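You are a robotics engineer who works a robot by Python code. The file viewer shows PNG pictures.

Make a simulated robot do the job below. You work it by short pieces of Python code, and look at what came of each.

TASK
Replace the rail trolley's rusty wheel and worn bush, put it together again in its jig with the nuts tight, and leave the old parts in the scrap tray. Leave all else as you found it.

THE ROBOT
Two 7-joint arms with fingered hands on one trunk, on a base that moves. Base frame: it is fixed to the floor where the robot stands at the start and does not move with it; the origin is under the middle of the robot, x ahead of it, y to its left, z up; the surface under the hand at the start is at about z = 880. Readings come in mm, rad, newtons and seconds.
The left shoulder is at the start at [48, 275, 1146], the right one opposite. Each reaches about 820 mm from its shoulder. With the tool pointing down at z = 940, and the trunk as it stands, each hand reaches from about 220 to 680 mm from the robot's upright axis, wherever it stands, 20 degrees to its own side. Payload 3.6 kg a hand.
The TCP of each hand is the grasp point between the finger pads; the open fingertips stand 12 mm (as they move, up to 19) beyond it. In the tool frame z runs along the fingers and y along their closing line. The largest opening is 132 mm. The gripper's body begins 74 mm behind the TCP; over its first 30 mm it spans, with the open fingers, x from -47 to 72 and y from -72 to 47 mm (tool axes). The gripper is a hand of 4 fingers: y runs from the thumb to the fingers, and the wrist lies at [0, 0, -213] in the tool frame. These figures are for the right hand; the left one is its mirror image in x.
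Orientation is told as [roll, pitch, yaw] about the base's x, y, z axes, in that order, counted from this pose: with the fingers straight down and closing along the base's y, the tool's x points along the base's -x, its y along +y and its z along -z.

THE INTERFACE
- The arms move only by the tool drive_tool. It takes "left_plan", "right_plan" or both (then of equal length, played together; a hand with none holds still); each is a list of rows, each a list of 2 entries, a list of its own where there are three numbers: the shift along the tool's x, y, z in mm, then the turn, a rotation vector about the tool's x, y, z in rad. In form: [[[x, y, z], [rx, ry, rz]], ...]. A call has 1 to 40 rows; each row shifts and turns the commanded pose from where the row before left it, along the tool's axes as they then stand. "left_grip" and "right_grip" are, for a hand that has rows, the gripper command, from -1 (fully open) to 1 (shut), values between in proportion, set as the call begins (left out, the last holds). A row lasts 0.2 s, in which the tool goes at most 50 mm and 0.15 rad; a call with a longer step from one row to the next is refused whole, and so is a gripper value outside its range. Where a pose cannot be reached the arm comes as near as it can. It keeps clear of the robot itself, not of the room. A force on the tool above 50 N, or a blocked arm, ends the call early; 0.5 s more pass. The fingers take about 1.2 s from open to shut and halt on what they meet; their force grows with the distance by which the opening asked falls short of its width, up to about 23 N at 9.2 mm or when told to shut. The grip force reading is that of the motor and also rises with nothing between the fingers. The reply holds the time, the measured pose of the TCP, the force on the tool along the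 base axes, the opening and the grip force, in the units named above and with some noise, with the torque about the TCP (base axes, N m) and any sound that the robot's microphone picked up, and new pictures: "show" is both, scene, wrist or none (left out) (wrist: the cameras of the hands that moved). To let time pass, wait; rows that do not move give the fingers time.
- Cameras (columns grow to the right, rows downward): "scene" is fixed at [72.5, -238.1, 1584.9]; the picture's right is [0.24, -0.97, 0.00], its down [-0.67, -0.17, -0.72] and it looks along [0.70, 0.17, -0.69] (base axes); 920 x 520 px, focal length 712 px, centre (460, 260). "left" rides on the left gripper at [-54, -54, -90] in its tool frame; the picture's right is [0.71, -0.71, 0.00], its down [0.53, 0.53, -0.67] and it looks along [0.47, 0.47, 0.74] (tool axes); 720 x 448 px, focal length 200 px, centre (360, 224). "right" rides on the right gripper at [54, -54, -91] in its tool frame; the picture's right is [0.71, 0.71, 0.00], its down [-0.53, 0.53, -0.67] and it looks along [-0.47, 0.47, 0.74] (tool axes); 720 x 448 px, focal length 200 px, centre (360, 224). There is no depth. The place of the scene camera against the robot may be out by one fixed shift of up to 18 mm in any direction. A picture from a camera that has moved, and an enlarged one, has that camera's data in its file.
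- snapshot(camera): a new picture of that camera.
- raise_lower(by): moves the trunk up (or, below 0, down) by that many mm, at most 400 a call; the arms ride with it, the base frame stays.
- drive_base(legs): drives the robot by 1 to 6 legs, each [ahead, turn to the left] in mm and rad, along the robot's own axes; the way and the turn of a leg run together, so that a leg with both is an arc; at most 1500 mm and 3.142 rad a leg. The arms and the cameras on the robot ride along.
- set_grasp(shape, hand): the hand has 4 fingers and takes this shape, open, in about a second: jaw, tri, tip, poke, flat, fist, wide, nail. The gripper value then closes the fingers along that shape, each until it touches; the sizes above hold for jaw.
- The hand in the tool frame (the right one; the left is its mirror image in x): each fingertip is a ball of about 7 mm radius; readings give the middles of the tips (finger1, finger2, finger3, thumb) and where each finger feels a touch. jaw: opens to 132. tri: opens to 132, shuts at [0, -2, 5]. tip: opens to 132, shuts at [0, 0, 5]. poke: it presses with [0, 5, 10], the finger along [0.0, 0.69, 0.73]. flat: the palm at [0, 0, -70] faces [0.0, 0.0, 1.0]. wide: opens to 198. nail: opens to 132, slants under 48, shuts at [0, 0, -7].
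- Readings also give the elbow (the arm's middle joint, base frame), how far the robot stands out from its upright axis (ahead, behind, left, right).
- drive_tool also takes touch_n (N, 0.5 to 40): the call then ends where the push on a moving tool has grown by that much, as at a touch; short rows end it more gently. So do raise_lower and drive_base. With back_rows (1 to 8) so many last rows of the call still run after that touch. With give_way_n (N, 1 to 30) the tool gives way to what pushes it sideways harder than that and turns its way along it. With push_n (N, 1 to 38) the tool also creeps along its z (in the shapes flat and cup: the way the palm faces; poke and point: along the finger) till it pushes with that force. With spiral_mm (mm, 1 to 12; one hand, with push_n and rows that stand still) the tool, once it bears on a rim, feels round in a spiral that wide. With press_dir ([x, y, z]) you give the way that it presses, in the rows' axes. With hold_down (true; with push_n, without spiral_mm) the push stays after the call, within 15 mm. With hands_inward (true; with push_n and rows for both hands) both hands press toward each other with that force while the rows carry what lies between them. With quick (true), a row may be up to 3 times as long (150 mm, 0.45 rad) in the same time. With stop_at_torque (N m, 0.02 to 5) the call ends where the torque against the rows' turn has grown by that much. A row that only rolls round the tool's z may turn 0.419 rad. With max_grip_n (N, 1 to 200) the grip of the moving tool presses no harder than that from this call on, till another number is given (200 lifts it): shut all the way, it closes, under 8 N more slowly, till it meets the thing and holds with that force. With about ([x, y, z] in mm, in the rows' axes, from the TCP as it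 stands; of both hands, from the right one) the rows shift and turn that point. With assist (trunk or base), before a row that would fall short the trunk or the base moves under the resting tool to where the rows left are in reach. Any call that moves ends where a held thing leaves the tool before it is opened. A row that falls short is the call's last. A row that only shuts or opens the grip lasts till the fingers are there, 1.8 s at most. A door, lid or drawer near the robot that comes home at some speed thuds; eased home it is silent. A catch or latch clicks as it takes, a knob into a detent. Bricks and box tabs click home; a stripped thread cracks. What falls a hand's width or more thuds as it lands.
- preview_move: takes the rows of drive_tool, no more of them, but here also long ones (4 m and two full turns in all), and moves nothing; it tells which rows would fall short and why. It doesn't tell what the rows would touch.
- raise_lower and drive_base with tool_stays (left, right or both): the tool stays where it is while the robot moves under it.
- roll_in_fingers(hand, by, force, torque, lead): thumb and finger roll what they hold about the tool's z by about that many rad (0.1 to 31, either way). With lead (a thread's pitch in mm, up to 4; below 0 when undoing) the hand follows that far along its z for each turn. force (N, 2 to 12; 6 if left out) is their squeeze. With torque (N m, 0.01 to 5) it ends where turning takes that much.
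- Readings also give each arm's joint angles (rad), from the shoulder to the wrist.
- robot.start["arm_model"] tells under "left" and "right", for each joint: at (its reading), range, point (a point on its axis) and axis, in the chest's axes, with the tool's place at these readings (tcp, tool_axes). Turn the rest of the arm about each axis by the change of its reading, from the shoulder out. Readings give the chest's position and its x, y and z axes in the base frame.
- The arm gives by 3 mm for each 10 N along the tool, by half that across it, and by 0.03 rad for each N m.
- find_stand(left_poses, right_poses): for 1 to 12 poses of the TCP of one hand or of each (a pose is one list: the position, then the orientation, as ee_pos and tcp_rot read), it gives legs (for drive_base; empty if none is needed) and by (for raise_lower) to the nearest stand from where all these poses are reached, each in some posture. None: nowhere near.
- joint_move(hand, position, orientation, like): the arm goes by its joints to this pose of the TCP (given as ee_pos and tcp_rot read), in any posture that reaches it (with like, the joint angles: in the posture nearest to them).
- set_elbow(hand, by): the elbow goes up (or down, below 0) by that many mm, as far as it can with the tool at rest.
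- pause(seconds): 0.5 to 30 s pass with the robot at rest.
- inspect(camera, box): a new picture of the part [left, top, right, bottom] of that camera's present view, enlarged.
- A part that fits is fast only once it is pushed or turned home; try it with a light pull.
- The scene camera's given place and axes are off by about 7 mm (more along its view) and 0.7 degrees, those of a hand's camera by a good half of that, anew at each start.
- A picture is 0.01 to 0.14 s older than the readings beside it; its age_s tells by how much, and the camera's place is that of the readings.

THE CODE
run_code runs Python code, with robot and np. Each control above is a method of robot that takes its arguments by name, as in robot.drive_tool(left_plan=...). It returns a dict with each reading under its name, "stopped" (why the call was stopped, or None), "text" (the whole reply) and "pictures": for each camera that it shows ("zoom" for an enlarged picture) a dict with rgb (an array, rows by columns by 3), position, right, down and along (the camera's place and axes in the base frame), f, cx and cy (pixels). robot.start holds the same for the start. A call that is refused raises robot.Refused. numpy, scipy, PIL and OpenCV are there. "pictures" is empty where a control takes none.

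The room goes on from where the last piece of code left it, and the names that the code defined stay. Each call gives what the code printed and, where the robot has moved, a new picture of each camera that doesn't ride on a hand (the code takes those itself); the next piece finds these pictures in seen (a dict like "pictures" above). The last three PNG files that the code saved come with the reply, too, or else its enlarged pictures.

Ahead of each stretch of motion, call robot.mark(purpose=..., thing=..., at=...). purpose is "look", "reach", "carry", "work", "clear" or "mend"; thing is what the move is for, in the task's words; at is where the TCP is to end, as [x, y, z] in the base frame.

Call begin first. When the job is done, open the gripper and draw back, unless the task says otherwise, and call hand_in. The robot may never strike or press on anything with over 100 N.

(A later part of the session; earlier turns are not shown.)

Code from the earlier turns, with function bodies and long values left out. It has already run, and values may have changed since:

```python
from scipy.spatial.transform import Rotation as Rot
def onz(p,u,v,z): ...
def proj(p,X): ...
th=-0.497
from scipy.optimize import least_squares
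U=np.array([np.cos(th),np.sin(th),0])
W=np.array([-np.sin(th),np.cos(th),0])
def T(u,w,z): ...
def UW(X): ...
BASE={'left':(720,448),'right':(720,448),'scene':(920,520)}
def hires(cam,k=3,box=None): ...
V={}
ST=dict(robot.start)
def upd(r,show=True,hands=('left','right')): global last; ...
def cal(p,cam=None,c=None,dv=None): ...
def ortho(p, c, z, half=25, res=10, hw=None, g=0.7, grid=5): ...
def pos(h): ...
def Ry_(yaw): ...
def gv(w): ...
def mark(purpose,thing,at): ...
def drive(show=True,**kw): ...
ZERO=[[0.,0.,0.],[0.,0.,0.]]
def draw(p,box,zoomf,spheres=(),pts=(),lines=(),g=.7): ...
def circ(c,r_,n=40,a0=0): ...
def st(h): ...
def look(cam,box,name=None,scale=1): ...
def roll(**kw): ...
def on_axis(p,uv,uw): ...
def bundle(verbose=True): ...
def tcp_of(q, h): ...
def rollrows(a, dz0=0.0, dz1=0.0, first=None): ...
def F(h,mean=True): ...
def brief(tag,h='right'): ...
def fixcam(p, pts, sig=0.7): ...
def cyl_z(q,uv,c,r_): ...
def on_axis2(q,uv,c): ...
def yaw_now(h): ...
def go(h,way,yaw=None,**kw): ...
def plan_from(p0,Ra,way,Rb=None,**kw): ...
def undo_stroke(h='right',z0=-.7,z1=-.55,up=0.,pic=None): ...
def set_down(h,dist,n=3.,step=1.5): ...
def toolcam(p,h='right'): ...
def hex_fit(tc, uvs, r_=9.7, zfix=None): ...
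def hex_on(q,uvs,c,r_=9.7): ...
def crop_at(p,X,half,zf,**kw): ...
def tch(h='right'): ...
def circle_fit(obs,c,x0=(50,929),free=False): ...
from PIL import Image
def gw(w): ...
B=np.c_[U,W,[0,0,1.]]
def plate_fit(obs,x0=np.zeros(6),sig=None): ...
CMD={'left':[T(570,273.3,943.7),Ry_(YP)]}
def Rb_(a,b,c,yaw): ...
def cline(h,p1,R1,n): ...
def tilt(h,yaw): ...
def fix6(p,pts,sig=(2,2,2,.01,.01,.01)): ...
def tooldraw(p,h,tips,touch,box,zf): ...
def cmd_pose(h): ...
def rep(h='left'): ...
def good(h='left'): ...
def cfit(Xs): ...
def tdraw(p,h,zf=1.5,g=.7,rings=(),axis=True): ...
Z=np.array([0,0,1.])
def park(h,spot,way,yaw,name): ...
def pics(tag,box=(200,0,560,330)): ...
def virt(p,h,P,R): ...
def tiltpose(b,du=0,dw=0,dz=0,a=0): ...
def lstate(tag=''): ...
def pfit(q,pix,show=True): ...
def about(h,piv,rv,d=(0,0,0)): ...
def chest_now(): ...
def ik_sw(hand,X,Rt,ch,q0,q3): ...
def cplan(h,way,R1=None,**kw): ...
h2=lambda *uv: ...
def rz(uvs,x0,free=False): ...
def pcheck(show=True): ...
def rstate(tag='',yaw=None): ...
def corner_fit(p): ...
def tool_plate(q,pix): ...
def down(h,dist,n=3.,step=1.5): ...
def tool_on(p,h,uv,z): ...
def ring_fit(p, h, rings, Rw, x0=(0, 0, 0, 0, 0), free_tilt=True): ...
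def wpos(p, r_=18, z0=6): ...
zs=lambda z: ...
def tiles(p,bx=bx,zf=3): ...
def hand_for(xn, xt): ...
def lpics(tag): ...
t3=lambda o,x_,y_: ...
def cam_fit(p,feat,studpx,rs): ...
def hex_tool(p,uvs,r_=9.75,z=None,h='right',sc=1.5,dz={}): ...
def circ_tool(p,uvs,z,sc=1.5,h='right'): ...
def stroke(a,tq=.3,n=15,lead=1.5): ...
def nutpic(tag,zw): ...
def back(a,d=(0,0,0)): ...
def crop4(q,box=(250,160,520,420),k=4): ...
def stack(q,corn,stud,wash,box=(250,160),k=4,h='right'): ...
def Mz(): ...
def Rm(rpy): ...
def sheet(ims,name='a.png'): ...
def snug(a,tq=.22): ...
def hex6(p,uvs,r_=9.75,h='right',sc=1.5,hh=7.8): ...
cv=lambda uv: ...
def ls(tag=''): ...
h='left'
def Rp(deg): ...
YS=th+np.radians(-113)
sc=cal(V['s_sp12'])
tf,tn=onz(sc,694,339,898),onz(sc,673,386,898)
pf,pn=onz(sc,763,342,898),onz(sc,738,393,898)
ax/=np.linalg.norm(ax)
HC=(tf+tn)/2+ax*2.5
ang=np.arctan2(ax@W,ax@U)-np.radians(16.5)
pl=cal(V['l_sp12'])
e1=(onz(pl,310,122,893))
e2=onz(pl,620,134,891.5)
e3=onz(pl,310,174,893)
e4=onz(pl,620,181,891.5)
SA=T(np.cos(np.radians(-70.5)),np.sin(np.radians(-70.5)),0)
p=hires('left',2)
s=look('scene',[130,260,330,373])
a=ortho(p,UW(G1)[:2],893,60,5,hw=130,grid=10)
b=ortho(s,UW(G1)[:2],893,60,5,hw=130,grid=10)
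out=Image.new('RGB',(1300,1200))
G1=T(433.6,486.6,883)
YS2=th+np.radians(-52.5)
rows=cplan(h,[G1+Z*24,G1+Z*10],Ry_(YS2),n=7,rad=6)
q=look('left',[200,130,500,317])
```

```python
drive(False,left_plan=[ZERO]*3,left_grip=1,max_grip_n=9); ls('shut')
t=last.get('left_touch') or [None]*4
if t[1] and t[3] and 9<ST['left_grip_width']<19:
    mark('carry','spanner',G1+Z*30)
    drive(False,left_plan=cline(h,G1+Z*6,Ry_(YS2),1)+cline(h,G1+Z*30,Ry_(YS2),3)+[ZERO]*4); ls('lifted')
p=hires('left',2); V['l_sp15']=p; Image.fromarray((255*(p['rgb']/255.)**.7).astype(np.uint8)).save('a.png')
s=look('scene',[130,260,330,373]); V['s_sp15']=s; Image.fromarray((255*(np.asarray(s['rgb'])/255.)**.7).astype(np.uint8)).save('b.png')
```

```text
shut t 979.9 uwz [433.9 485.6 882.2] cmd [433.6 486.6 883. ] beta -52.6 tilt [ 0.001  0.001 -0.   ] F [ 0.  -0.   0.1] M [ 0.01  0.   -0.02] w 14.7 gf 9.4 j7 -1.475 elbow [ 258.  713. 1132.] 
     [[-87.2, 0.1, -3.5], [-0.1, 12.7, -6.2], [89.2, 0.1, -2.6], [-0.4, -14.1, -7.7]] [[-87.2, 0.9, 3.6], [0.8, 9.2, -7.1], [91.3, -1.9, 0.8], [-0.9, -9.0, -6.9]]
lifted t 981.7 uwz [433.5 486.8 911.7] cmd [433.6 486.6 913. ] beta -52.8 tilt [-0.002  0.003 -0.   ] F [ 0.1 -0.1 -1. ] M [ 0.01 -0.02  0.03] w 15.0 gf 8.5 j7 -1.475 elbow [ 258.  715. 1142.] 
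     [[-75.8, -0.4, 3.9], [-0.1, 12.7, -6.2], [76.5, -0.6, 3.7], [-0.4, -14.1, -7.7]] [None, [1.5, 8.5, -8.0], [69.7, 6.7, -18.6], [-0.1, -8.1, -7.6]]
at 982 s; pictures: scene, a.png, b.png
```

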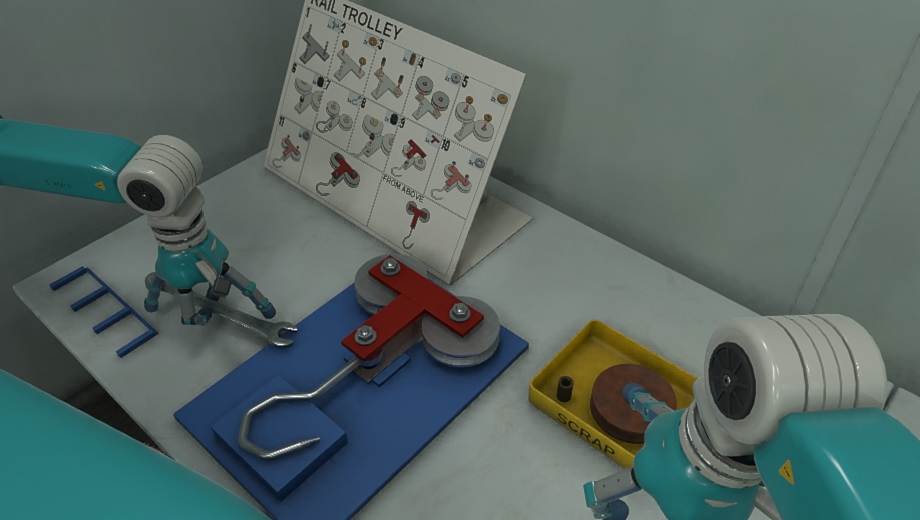

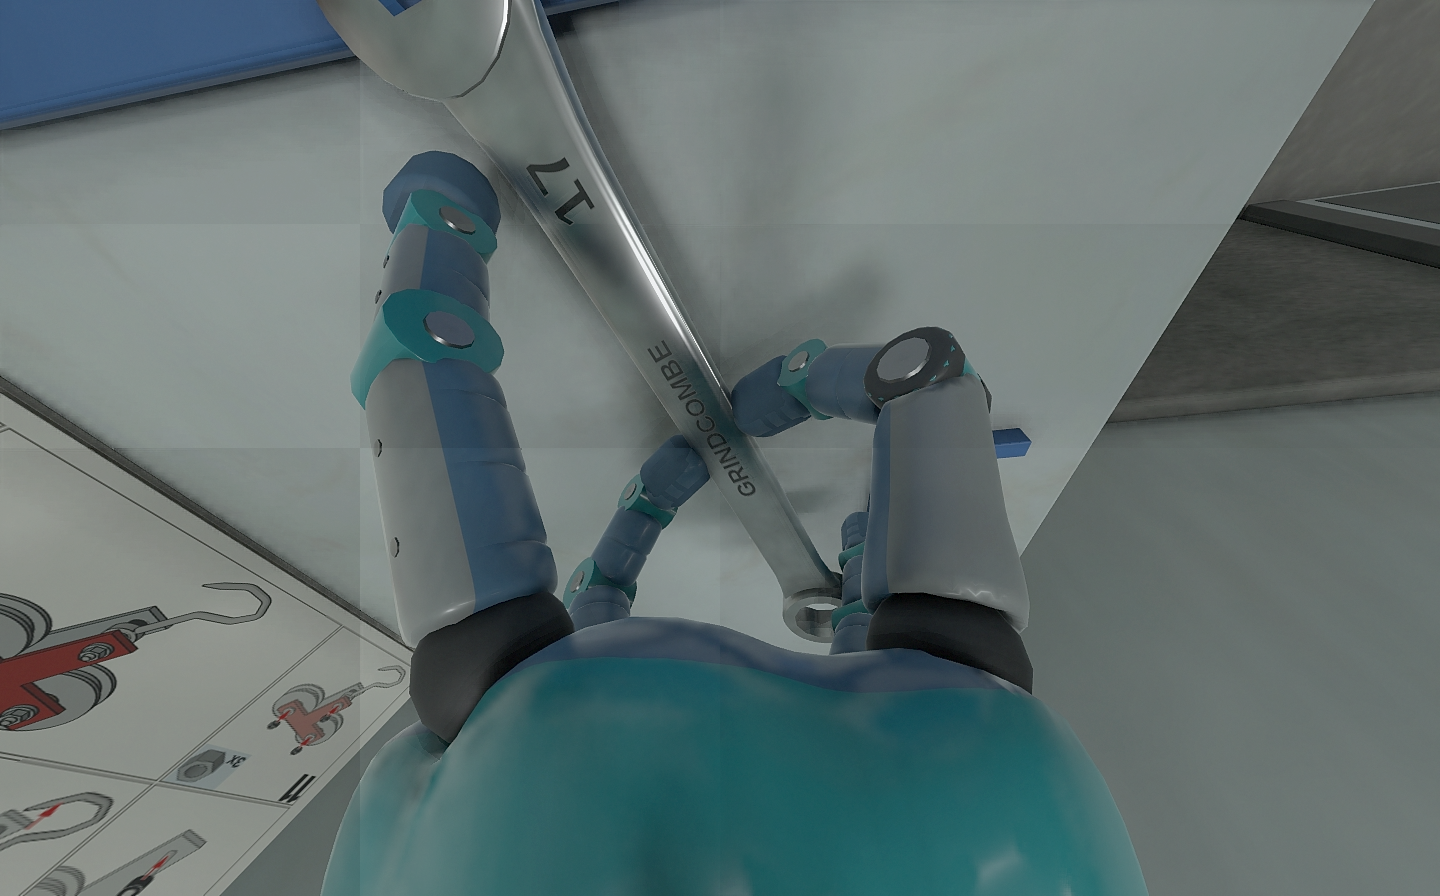

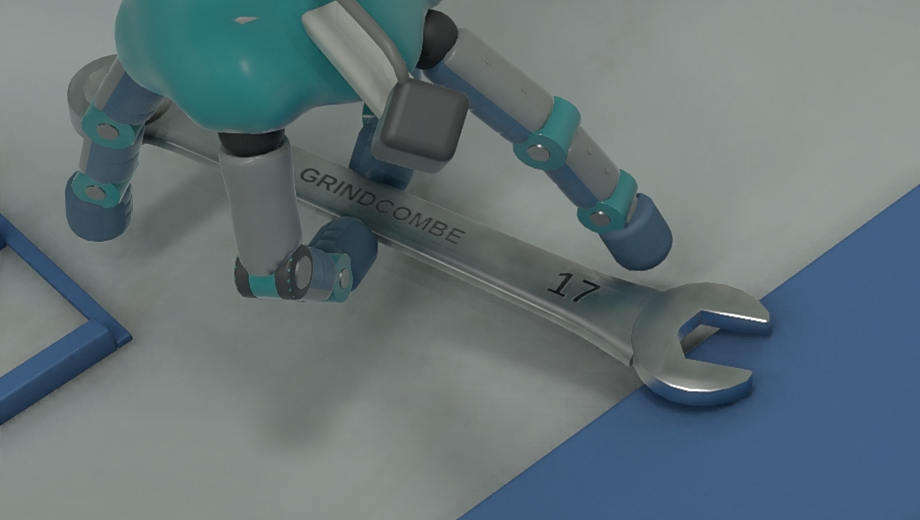

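```python
SA=T(np.cos(np.radians(-71)),np.sin(np.radians(-71)),0); AXs=np.cross(SA,Z)
drive(False,left_plan=[ZERO]*2,left_grip=1,max_grip_n=20); ls('squeeze')
R12=Rot.from_rotvec(AXs*np.radians(12)).as_matrix()@Ry_(YS2)
rows=cplan(h,[CMD[h][0]+SA*32+Z*2],R12,n=6)
drive(False,left_plan=rows+[ZERO]*3); ls('pitched')
p=hires('left',2); V['l_sp16']=p; Image.fromarray((255*(p['rgb']/255.)**.7).astype(np.uint8)).save('a.png')
s=look('scene',[140,260,340,373]); V['s_sp16']=s; Image.fromarray((255*(np.asarray(s['rgb'])/255.)**.7).astype(np.uint8)).save('b.png')
```

```text
squeeze t 982.5 uwz [433.5 486.8 911.6] cmd [433.6 486.6 913. ] beta -52.8 tilt [-0.002  0.003 -0.   ] F [ 0.1 -0.2 -1.2] M [-0.    0.02 -0.02] w 13.9 gf 20.2 j7 -1.475 elbow [ 258.  715. 1142.] 
     [[-75.8, -0.4, 3.9], [-0.2, 13.0, -8.7], [75.6, 0.0, 3.0], [0.6, -11.6, -9.0]] [None, [1.3, 10.1, -8.2], [68.6, 6.2, -19.9], [-0.9, -9.4, -7.0]]
pitched t 984.4 uwz [443.7 455.7 914.6] cmd [444.  456.3 915. ] beta -52.3 tilt [-0.2   -0.066 -0.007] F [-0.2  0.1 -1.4] M [0.02 0.02 0.  ] w 13.8 gf 20.3 j7 -1.51 elbow [ 249.  721. 1131.] 
     [[-75.1, 0.3, 4.3], [-0.2, 13.0, -8.7], [75.6, 0.0, 3.0], [0.6, -11.6, -9.0]] [None, [1.2, 10.3, -8.5], [69.5, 6.7, -18.9], [-1.5, -9.3, -7.0]]
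at 984 s; pictures: scene, a.png, b.png
```

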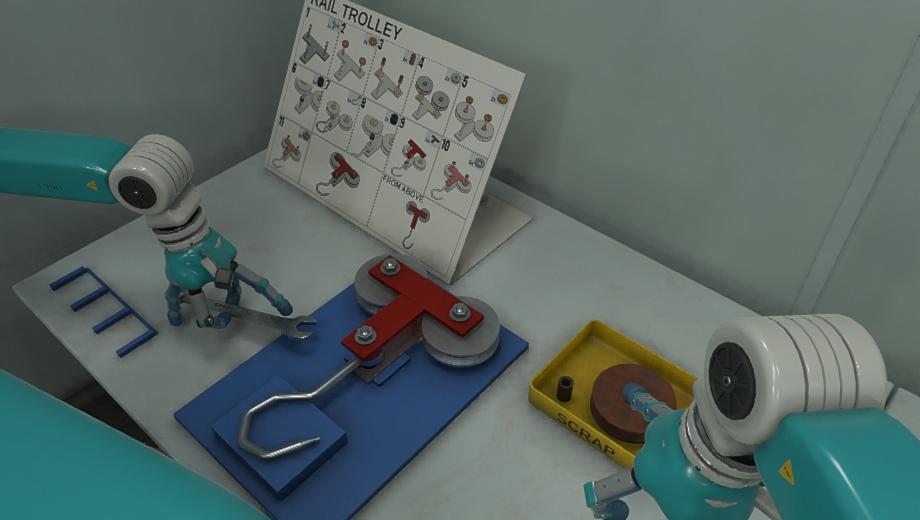

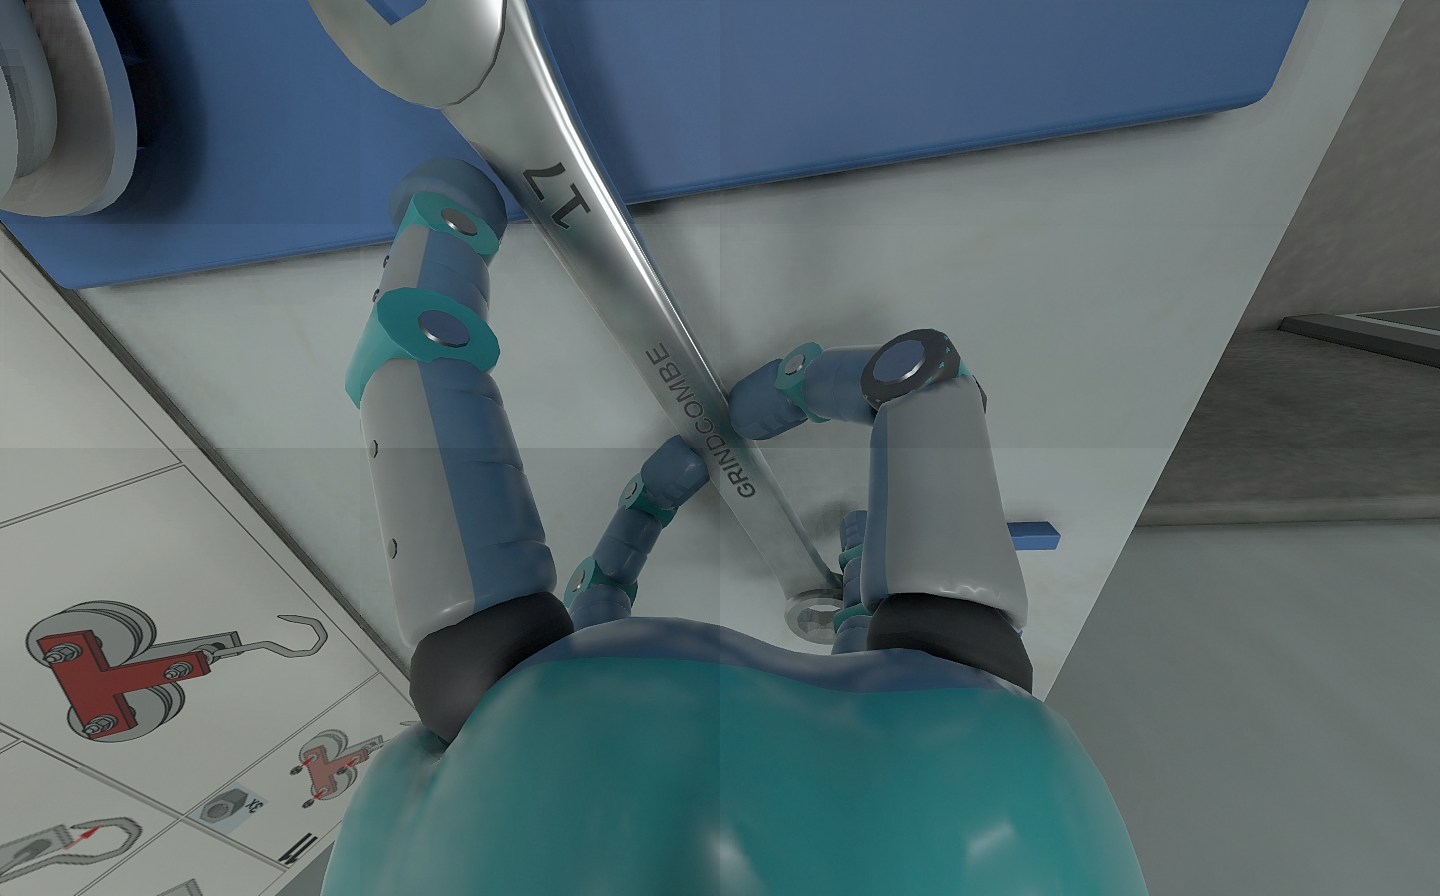

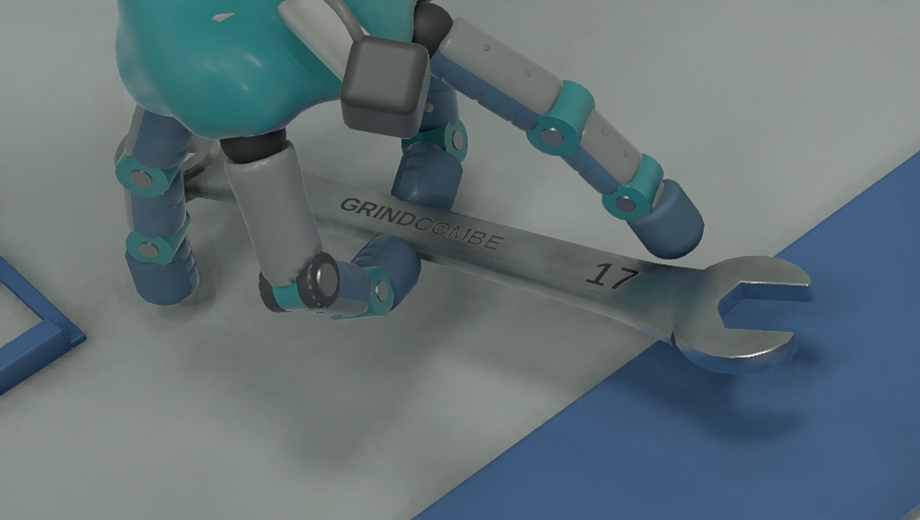

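```python
def gam(p,g=.7): return Image.fromarray((255*(np.asarray(p['rgb'])/255.)**g).astype(np.uint8))
def boxat(cam,X,k=6):
    b=robot.snapshot(camera=cam)['pictures'][cam]; b['cam']=cam; u_,v_=proj(cal(b),X); Wd,H=BASE[cam]; w_,h_=Wd//k,H//k
    x0=int(np.clip(u_-w_/2,0,Wd-w_)); y0=int(np.clip(v_-h_/2,0,H-h_)); return look(cam,[x0,y0,x0+w_,y0+h_])
Xh=T(479,354,922)
s=boxat('scene',Xh); r=boxat('right',Xh); l1=look('left',[140,0,260,75]); l2=look('left',[345,260,465,335])
V['s17'],V['r17'],V['l17a'],V['l17b']=s,r,l1,l2
gam(s).resize((1380,780),Image.BICUBIC).save('a.png'); gam(r).resize((1440,896),Image.BICUBIC).save('b.png')
out=Image.new('RGB',(1440,448)); out.paste(gam(l1),(0,0)); out.paste(gam(l2),(720,0)); out.save('c.png')
```

```text
at 984 s; pictures: a.png, b.png, c.png
```

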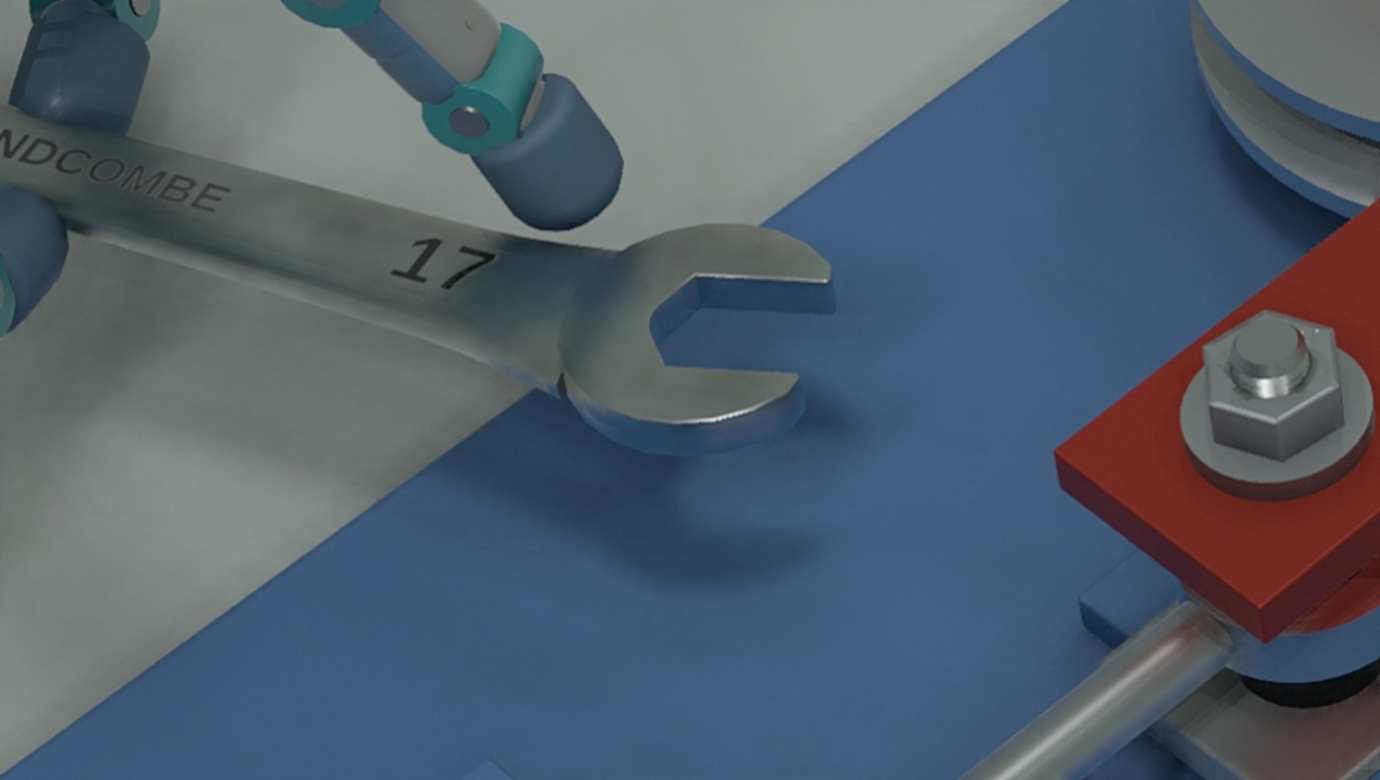

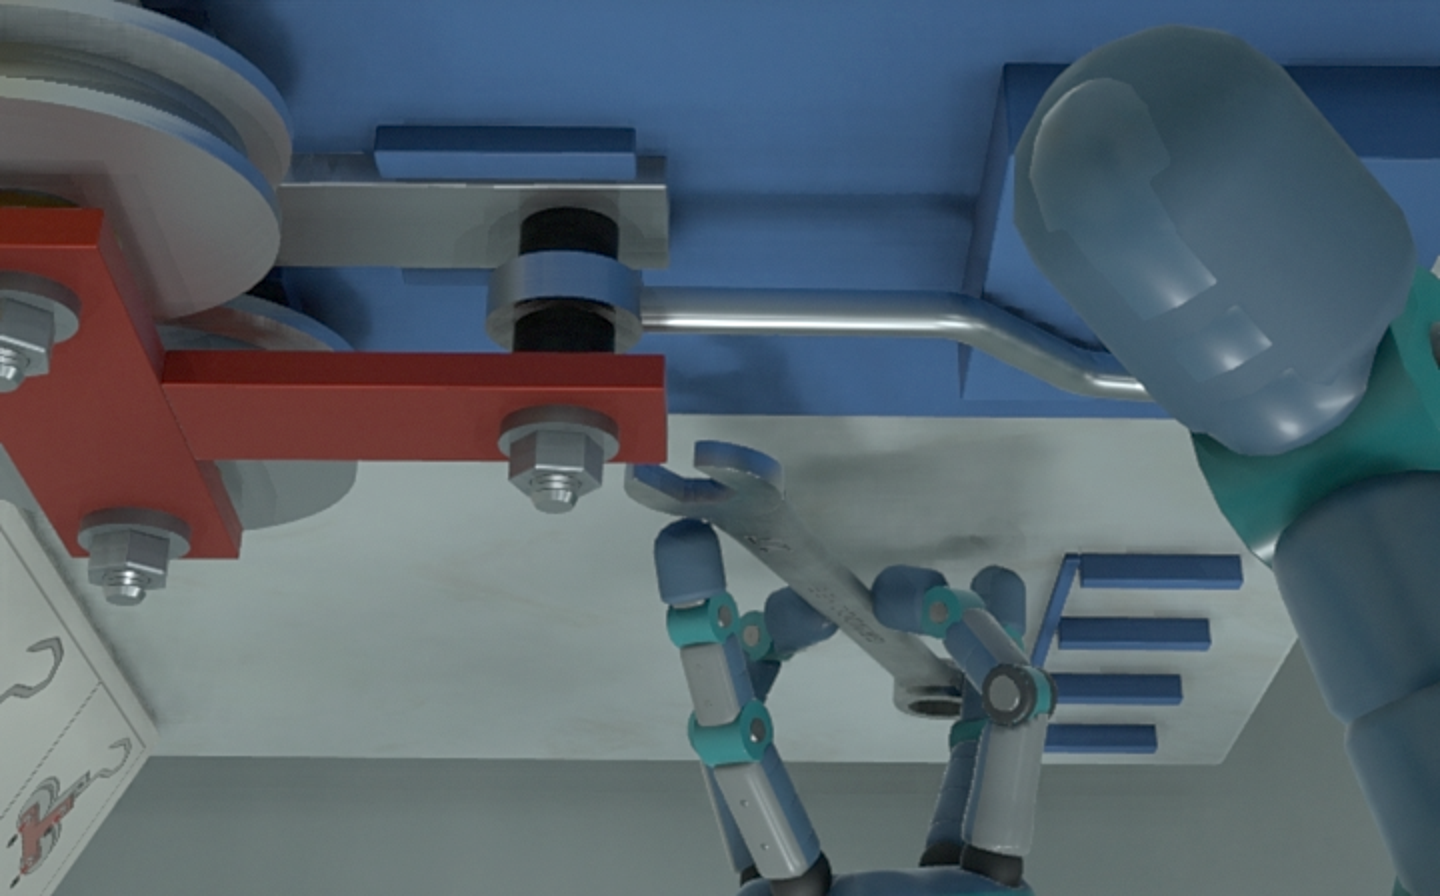

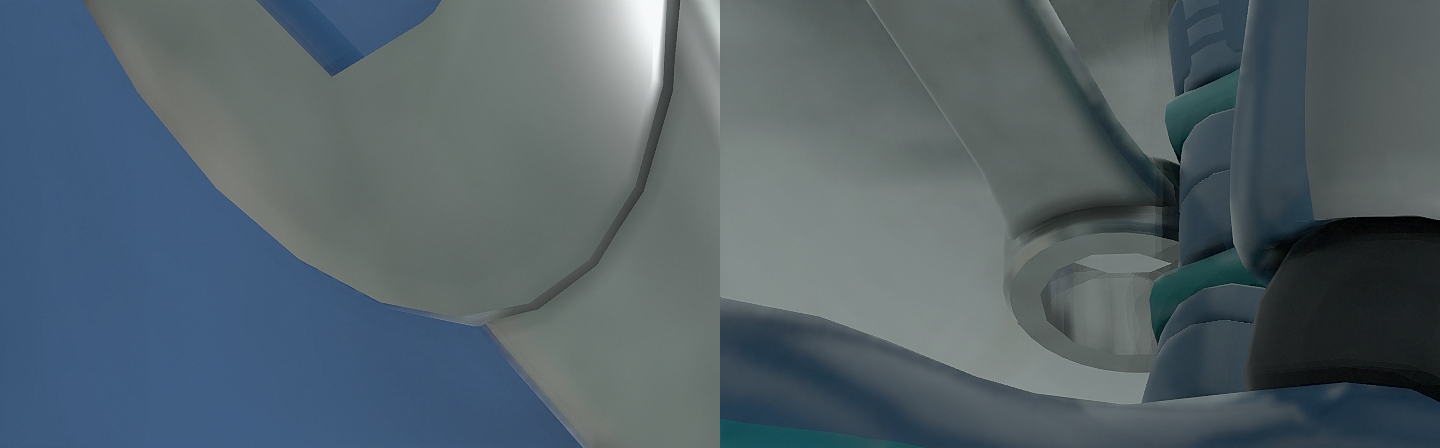

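```python
a_=np.array([.966,.259,0]); b_=np.array([-.259,.966,0]); z_=np.array([0,0,3.35])
SM={'sf':-4.9*a_+8.72*b_+z_,'sn':-4.9*a_-8.72*b_+z_,'tf':13.6*a_+8.72*b_+z_,'tn':13.6*a_-8.72*b_+z_,'ring':np.array([-182.5,-.3,6.])}
for k in ('sf','sn','tf','tn'): SM[k+'b']=SM[k]-2*z_
def Rsp(phi,pitch=0,roll=0):  # phi: bearing nut->handle (deg); pitch + = head up
    return B@Rot.from_euler('ZYX',[phi-180,-pitch,roll],degrees=True).as_matrix()
def spfit(obs,x0,refs={},sig={'scene':.7,'right':.9,'left':.9},prior=None):
    cams=[cal(p) for p,_,_ in obs]; offs=[]
    for (p,sc_,pts),c in zip(obs,cams):
        rf=refs.get(p['cam'])
        offs.append(np.mean([np.array(uv)/sc_-proj(c,X) for X,uv in rf],0) if rf else None)
    def f(x):
        R_=Rsp(*x[3:6]); P_=T(*x[:3]); o=[]
        for i,((p,sc_,pts),c) in enumerate(zip(obs,cams)):
            e=x[6+2*i:8+2*i]
            for k,uv in pts.items():
                X=P_+R_@SM[k]; s_=((X-c['position'])@c['along'])/c['f']
                o.append(((proj(c,X)+(offs[i] if offs[i] is not None else 0)-np.array(uv)/sc_)*s_+e)/(.5 if k=='ring' else .2))
            o.append(e/(.15 if offs[i] is not None else sig[p['cam']]))
        if prior is not None: o.append((x[3:6]-prior[0])/prior[1])
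        return np.concatenate(o)
    s_=least_squares(f,np.r_[x0,np.zeros(2*len(obs))]); J=s_.jac; sd=np.sqrt(np.diag(np.linalg.pinv(J.T@J)))
    print('N',np.round(s_.x[:3],2),'phi,pitch,roll',np.round(s_.x[3:6],1),'sd',np.round(sd[:6],2),'chi',round(np.sqrt(2*s_.cost/len(s_.fun)),2),'offs',[None if o is None else np.round(o,1) for o in offs])
    return s_.x[:6]
sH2,sR2,sG2=T(516.2,273.7,961.35),T(615.7,334.2,961.35),T(615.6,214.0,961.35)
obs=[(V['s17'],1.5,{'sf':(696,275),'tf':(830,281),'tfb':(835,312),'sn':(666,365),'tn':(798,374)}),
     (V['r17'],2,{'tn':(696,470),'tnb':(695,443),'ring':(937,706)}),
     (V['l17a'],1,{'sf':(332,76)}),(V['l17b'],1,{'ring':(404,304)})]
refs={'scene':[(sH2,(1268,343))],'right':[(sH2,(556,506)),(sR2,(126,600)),(sG2,(2,384))]}
x=spfit(obs,[479,354,921,109,0,0],refs)
x2=spfit(obs,[479,354,921,109,0,0])
print(UW(pos(h)))
```

```text
N [486.89 358.51 923.02] phi,pitch,roll [112.7   0.6  -2.2] sd [0.15 0.28 0.24 0.14 0.14 0.66] chi 0.9 offs [array([-0.7,  1.7]), array([1.5, 4.8]), None, None]
N [485.98 359.02 923.18] phi,pitch,roll [112.7   0.5  -2.2] sd [0.48 0.49 0.56 0.14 0.14 0.68] chi 0.87 offs [None, None, None, None]
[443.714 455.689 914.6  ]
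at 984 s; pictures: none, as the robot has not moved
```

```python
def sethold(x):
    global HP,HR
    P,R=CMD['left']; HR=R.T@Rsp(*x[3:6]); HP=R.T@(T(*x[:3])-P)
def tcp_for(N,phi,pitch=0,roll=0):
    R=Rsp(phi,pitch,roll)@HR.T; return N-R@HP,R
def e_(deg): return T(np.cos(np.radians(deg)),np.sin(np.radians(deg)),0)
sethold(np.r_[486.6,358.9,923.2,112.7,.55,-2.2]); print(HP)
ZM=952.8
NR=T(615.7,334.2,ZM); PHR=124.1
P1,R1=tcp_for(NR-e_(PHR-165)*24,PHR); print(UW(P1))
mark('carry','spanner',tcp_for(NR,PHR)[0])
rows=cplan(h,[CMD[h][0]+Z*42+T(8,0,0),P1+Z*14-e_(PHR-165)*6,P1],R1,n=12,rad=15,rspan=(.1,.85))
drive(False,left_plan=rows+[ZERO]*2); ls('pre')
def views(X,tag,lft=True):
    s=boxat('scene',X); r=boxat('right',X); V['s'+tag],V['r'+tag]=s,r
    def cr(p,half,k):
        u_,v_=proj(cal(p),X); b=(int(u_-half),int(v_-half*.75),int(u_-half)+2*half,int(v_-half*.75)+int(1.5*half)); p['box']=b; p['k']=k
        return gam(p).crop(b).resize((2*half*k,int(1.5*half)*k),Image.BICUBIC)
    cr(s,160,4).save('a.png'); cr(r,80,8).save('b.png')
    l=look('left',[130,0,490,224]); V['l'+tag]=l; gam(l).resize((1080,672),Image.BICUBIC).save('c.png')
views(NR-e_(PHR-165)*10,'R30')
```

```text
[-102.649  -25.343   14.017]
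[536.745 437.234 945.562]
pre t 987.3 uwz [536.  437.7 945.3] cmd [536.7 437.2 945.6] beta -41.1 tilt [-0.151 -0.135 -0.003] F [ 0.3  0.1 -1.1] M [0.   0.01 0.  ] w 13.7 gf 20.2 j7 -1.407 elbow [ 301.  673. 1141.] 
     [[-75.1, 0.3, 4.3], [-0.2, 13.0, -8.7], [75.6, 0.0, 3.0], [0.6, -11.6, -9.0]] [None, [1.1, 10.0, -7.6], [69.9, 5.9, -19.3], [-0.9, -9.1, -7.5]]
at 987 s; pictures: scene, a.png, b.png, c.png
```

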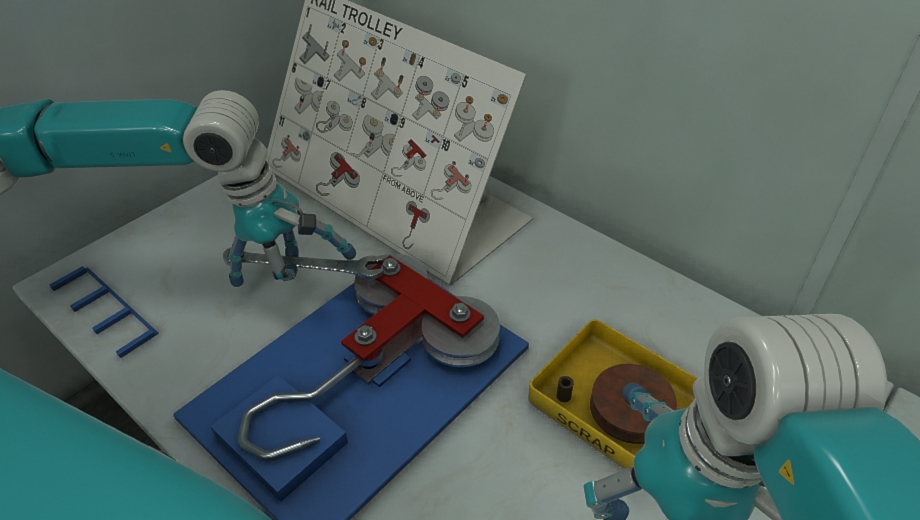

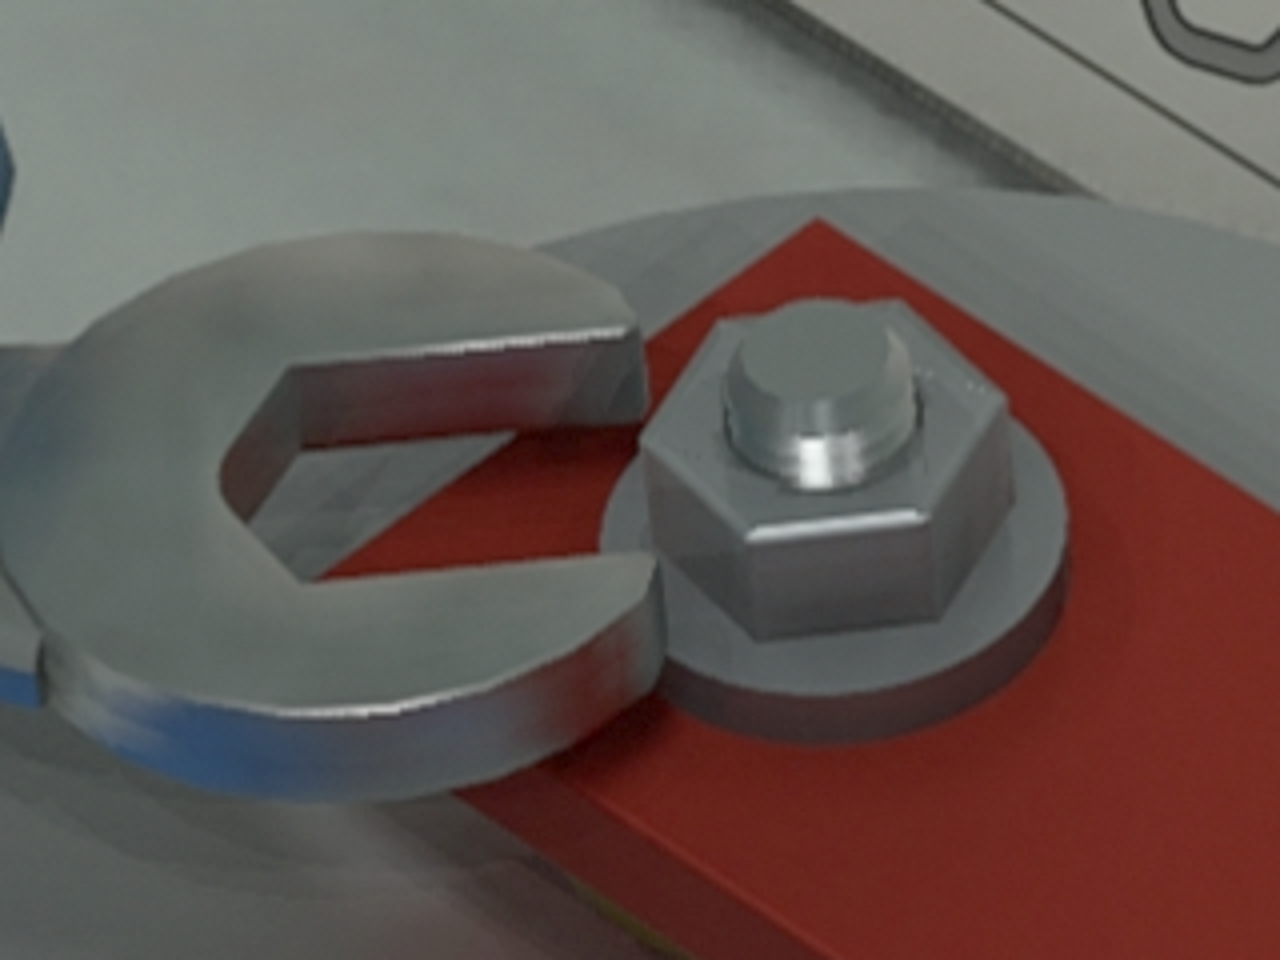

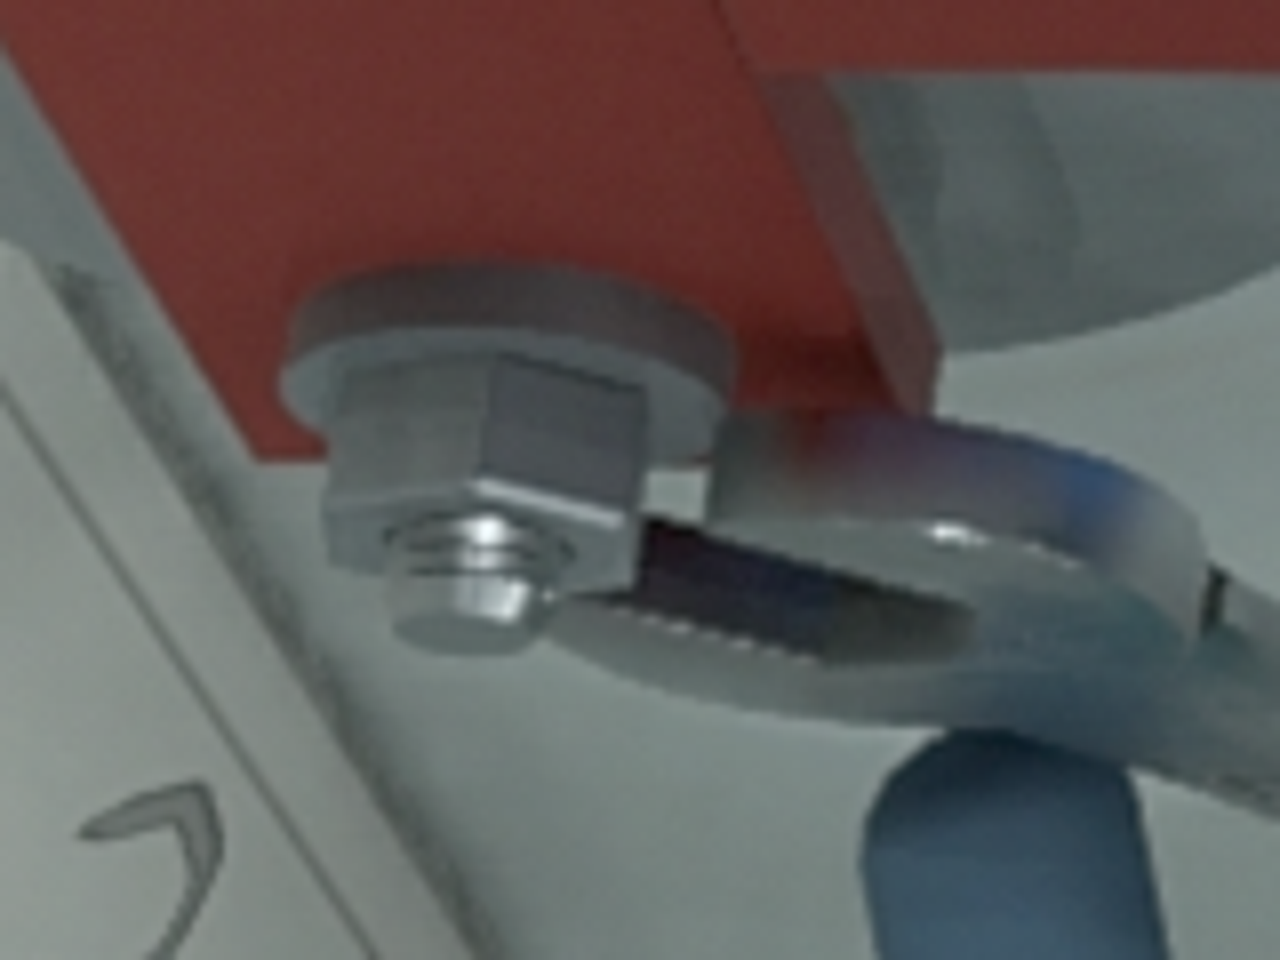

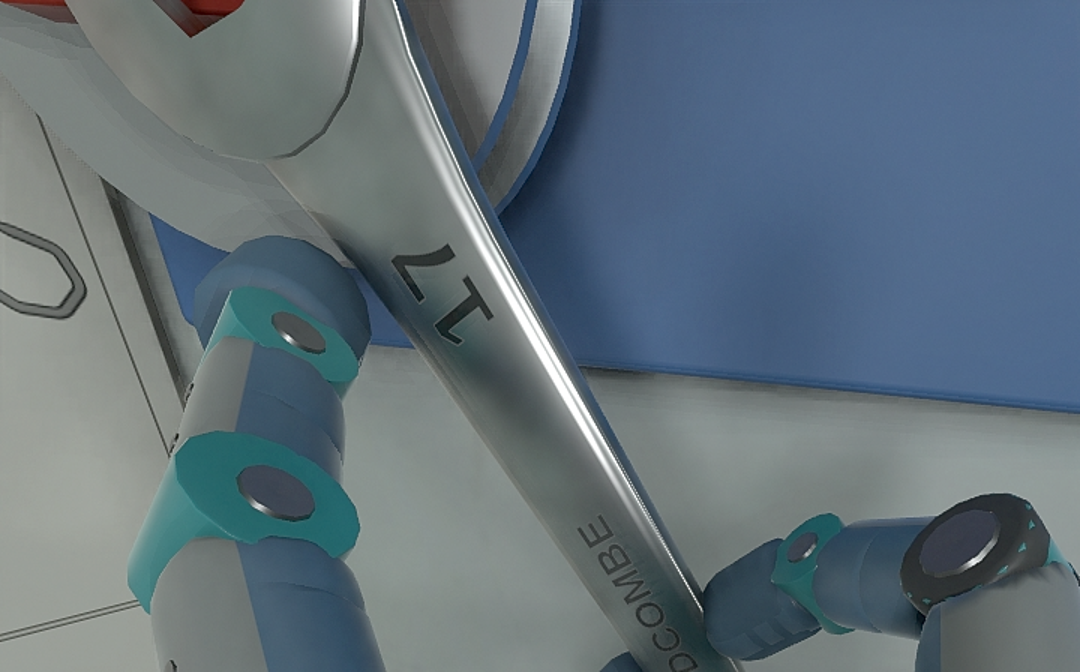

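```python
def un(p,uv): return tuple(np.array(uv)/p['k']+p['box'][:2])
def rel(tag,spts,rpts,sref,rref,stud,x0,extra=[]):
    s,r=V['s'+tag],V['r'+tag]
    obs=[(s,1,{k:un(s,v) for k,v in spts.items()}),(r,1,{k:un(r,v) for k,v in rpts.items()})]+extra
    return spfit(obs,x0,{'scene':[(stud,un(s,sref))],'right':[(stud,un(r,rref))]},prior=(np.array(x0[3:]),np.array([2,1,2])))
x=rel('R30',{'sf':(290,367),'sfb':(299,450),'tf':(633,324),'tfb':(645,419),'sn':(312,583),'tn':(657,551)},{'tn':(703,524),'tnb':(716,412)},(818,350),(462,630),sR2,[597.6,349.9,952.8,124.1,0,0])
d=T(*x[:3])-NR; print('along',d@e_(PHR-165),'side',d@e_(PHR-75),'z',d[2])
def nutang(s,stud,sref,cs):
    c=cal(s); off=np.array(un(s,sref))-proj(c,stud); X=np.array([UW(onz(c,*(np.array(un(s,v))-off),956.3)-stud)[:2] for v in cs])
    an=np.degrees(np.arctan2(*(X-X.mean(0)*(len(cs)==6))[:,::-1].T)); print('centre',np.round(X.mean(0),2),'corners',np.round(an%60,1),'r',np.round(np.linalg.norm(X,axis=1),1)); return np.degrees(np.angle(np.exp(6j*np.radians(an)).mean()))/6%60
print(nutang(V['sR30'],sR2,(818,350),[(718,319),(900,299),(1008,401),(930,524),(748,543),(641,440)]))
```

```text
N [598.37 349.79 952.15] phi,pitch,roll [125.3  -0.5  -0.2] sd [0.24 0.39 0.34 0.44 0.54 0.59] chi 0.62 offs [array([0.2, 0.3]), array([-0.2,  4.2])]
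along -23.30756740944253 side 0.43147707972053634 z -0.6482330191170149
centre [-0.16 -0.06] corners [20.1 21.8 19.9 19.5 21.8 19.9] r [10.   9.8  9.8 10.2 10.1  9.9]
20.496817272288457
at 987 s; pictures: none, as the robot has not moved
```

```python
sethold(x)
def slide_on(NN,phi,x,tn=3.5):
    ax=e_(phi-165); d=(T(*x[:3])-NN)@ax
    rows=cline(h,*tcp_for(NN+ax*(d+2),phi),2)+cline(h,*tcp_for(NN+ax*.3,phi),9)
    drive(False,left_plan=rows,touch_n=tn); ls('slid')
    if last['stopped']: CMD[h][0]=(cmd_pose(h)[0]+pos(h))/2
PHR=125.4
mark('work','spanner',tcp_for(NR,PHR)[0])
slide_on(NR+e_(PHR-75)*.15,PHR,x)
views(NR,'R31')
```

```text
slid t 988.7 uwz [539.7 435.3 943.7] cmd [554.3 421.4 945.2] beta -41.1 tilt [-0.158 -0.138 -0.003] F [ 0.2  0.8 -1.4] M [-0.01 -0.04  0.04] w 13.7 gf 20.4 j7 -1.405 elbow [ 304.  676. 1138.] stopped in row 5 (left hand): the force on the tool changed by as much as was asked; the commanded pose now lies on the row's line, as far along as the tool got
     [[-75.1, 0.3, 4.3], [-0.2, 13.0, -8.7], [75.6, 0.0, 3.0], [0.6, -11.6, -9.0]] [None, [0.7, 9.6, -8.4], [70.3, 5.5, -20.4], [-0.3, -8.8, -7.6]]
at 989 s; pictures: scene, a.png, b.png, c.png
```

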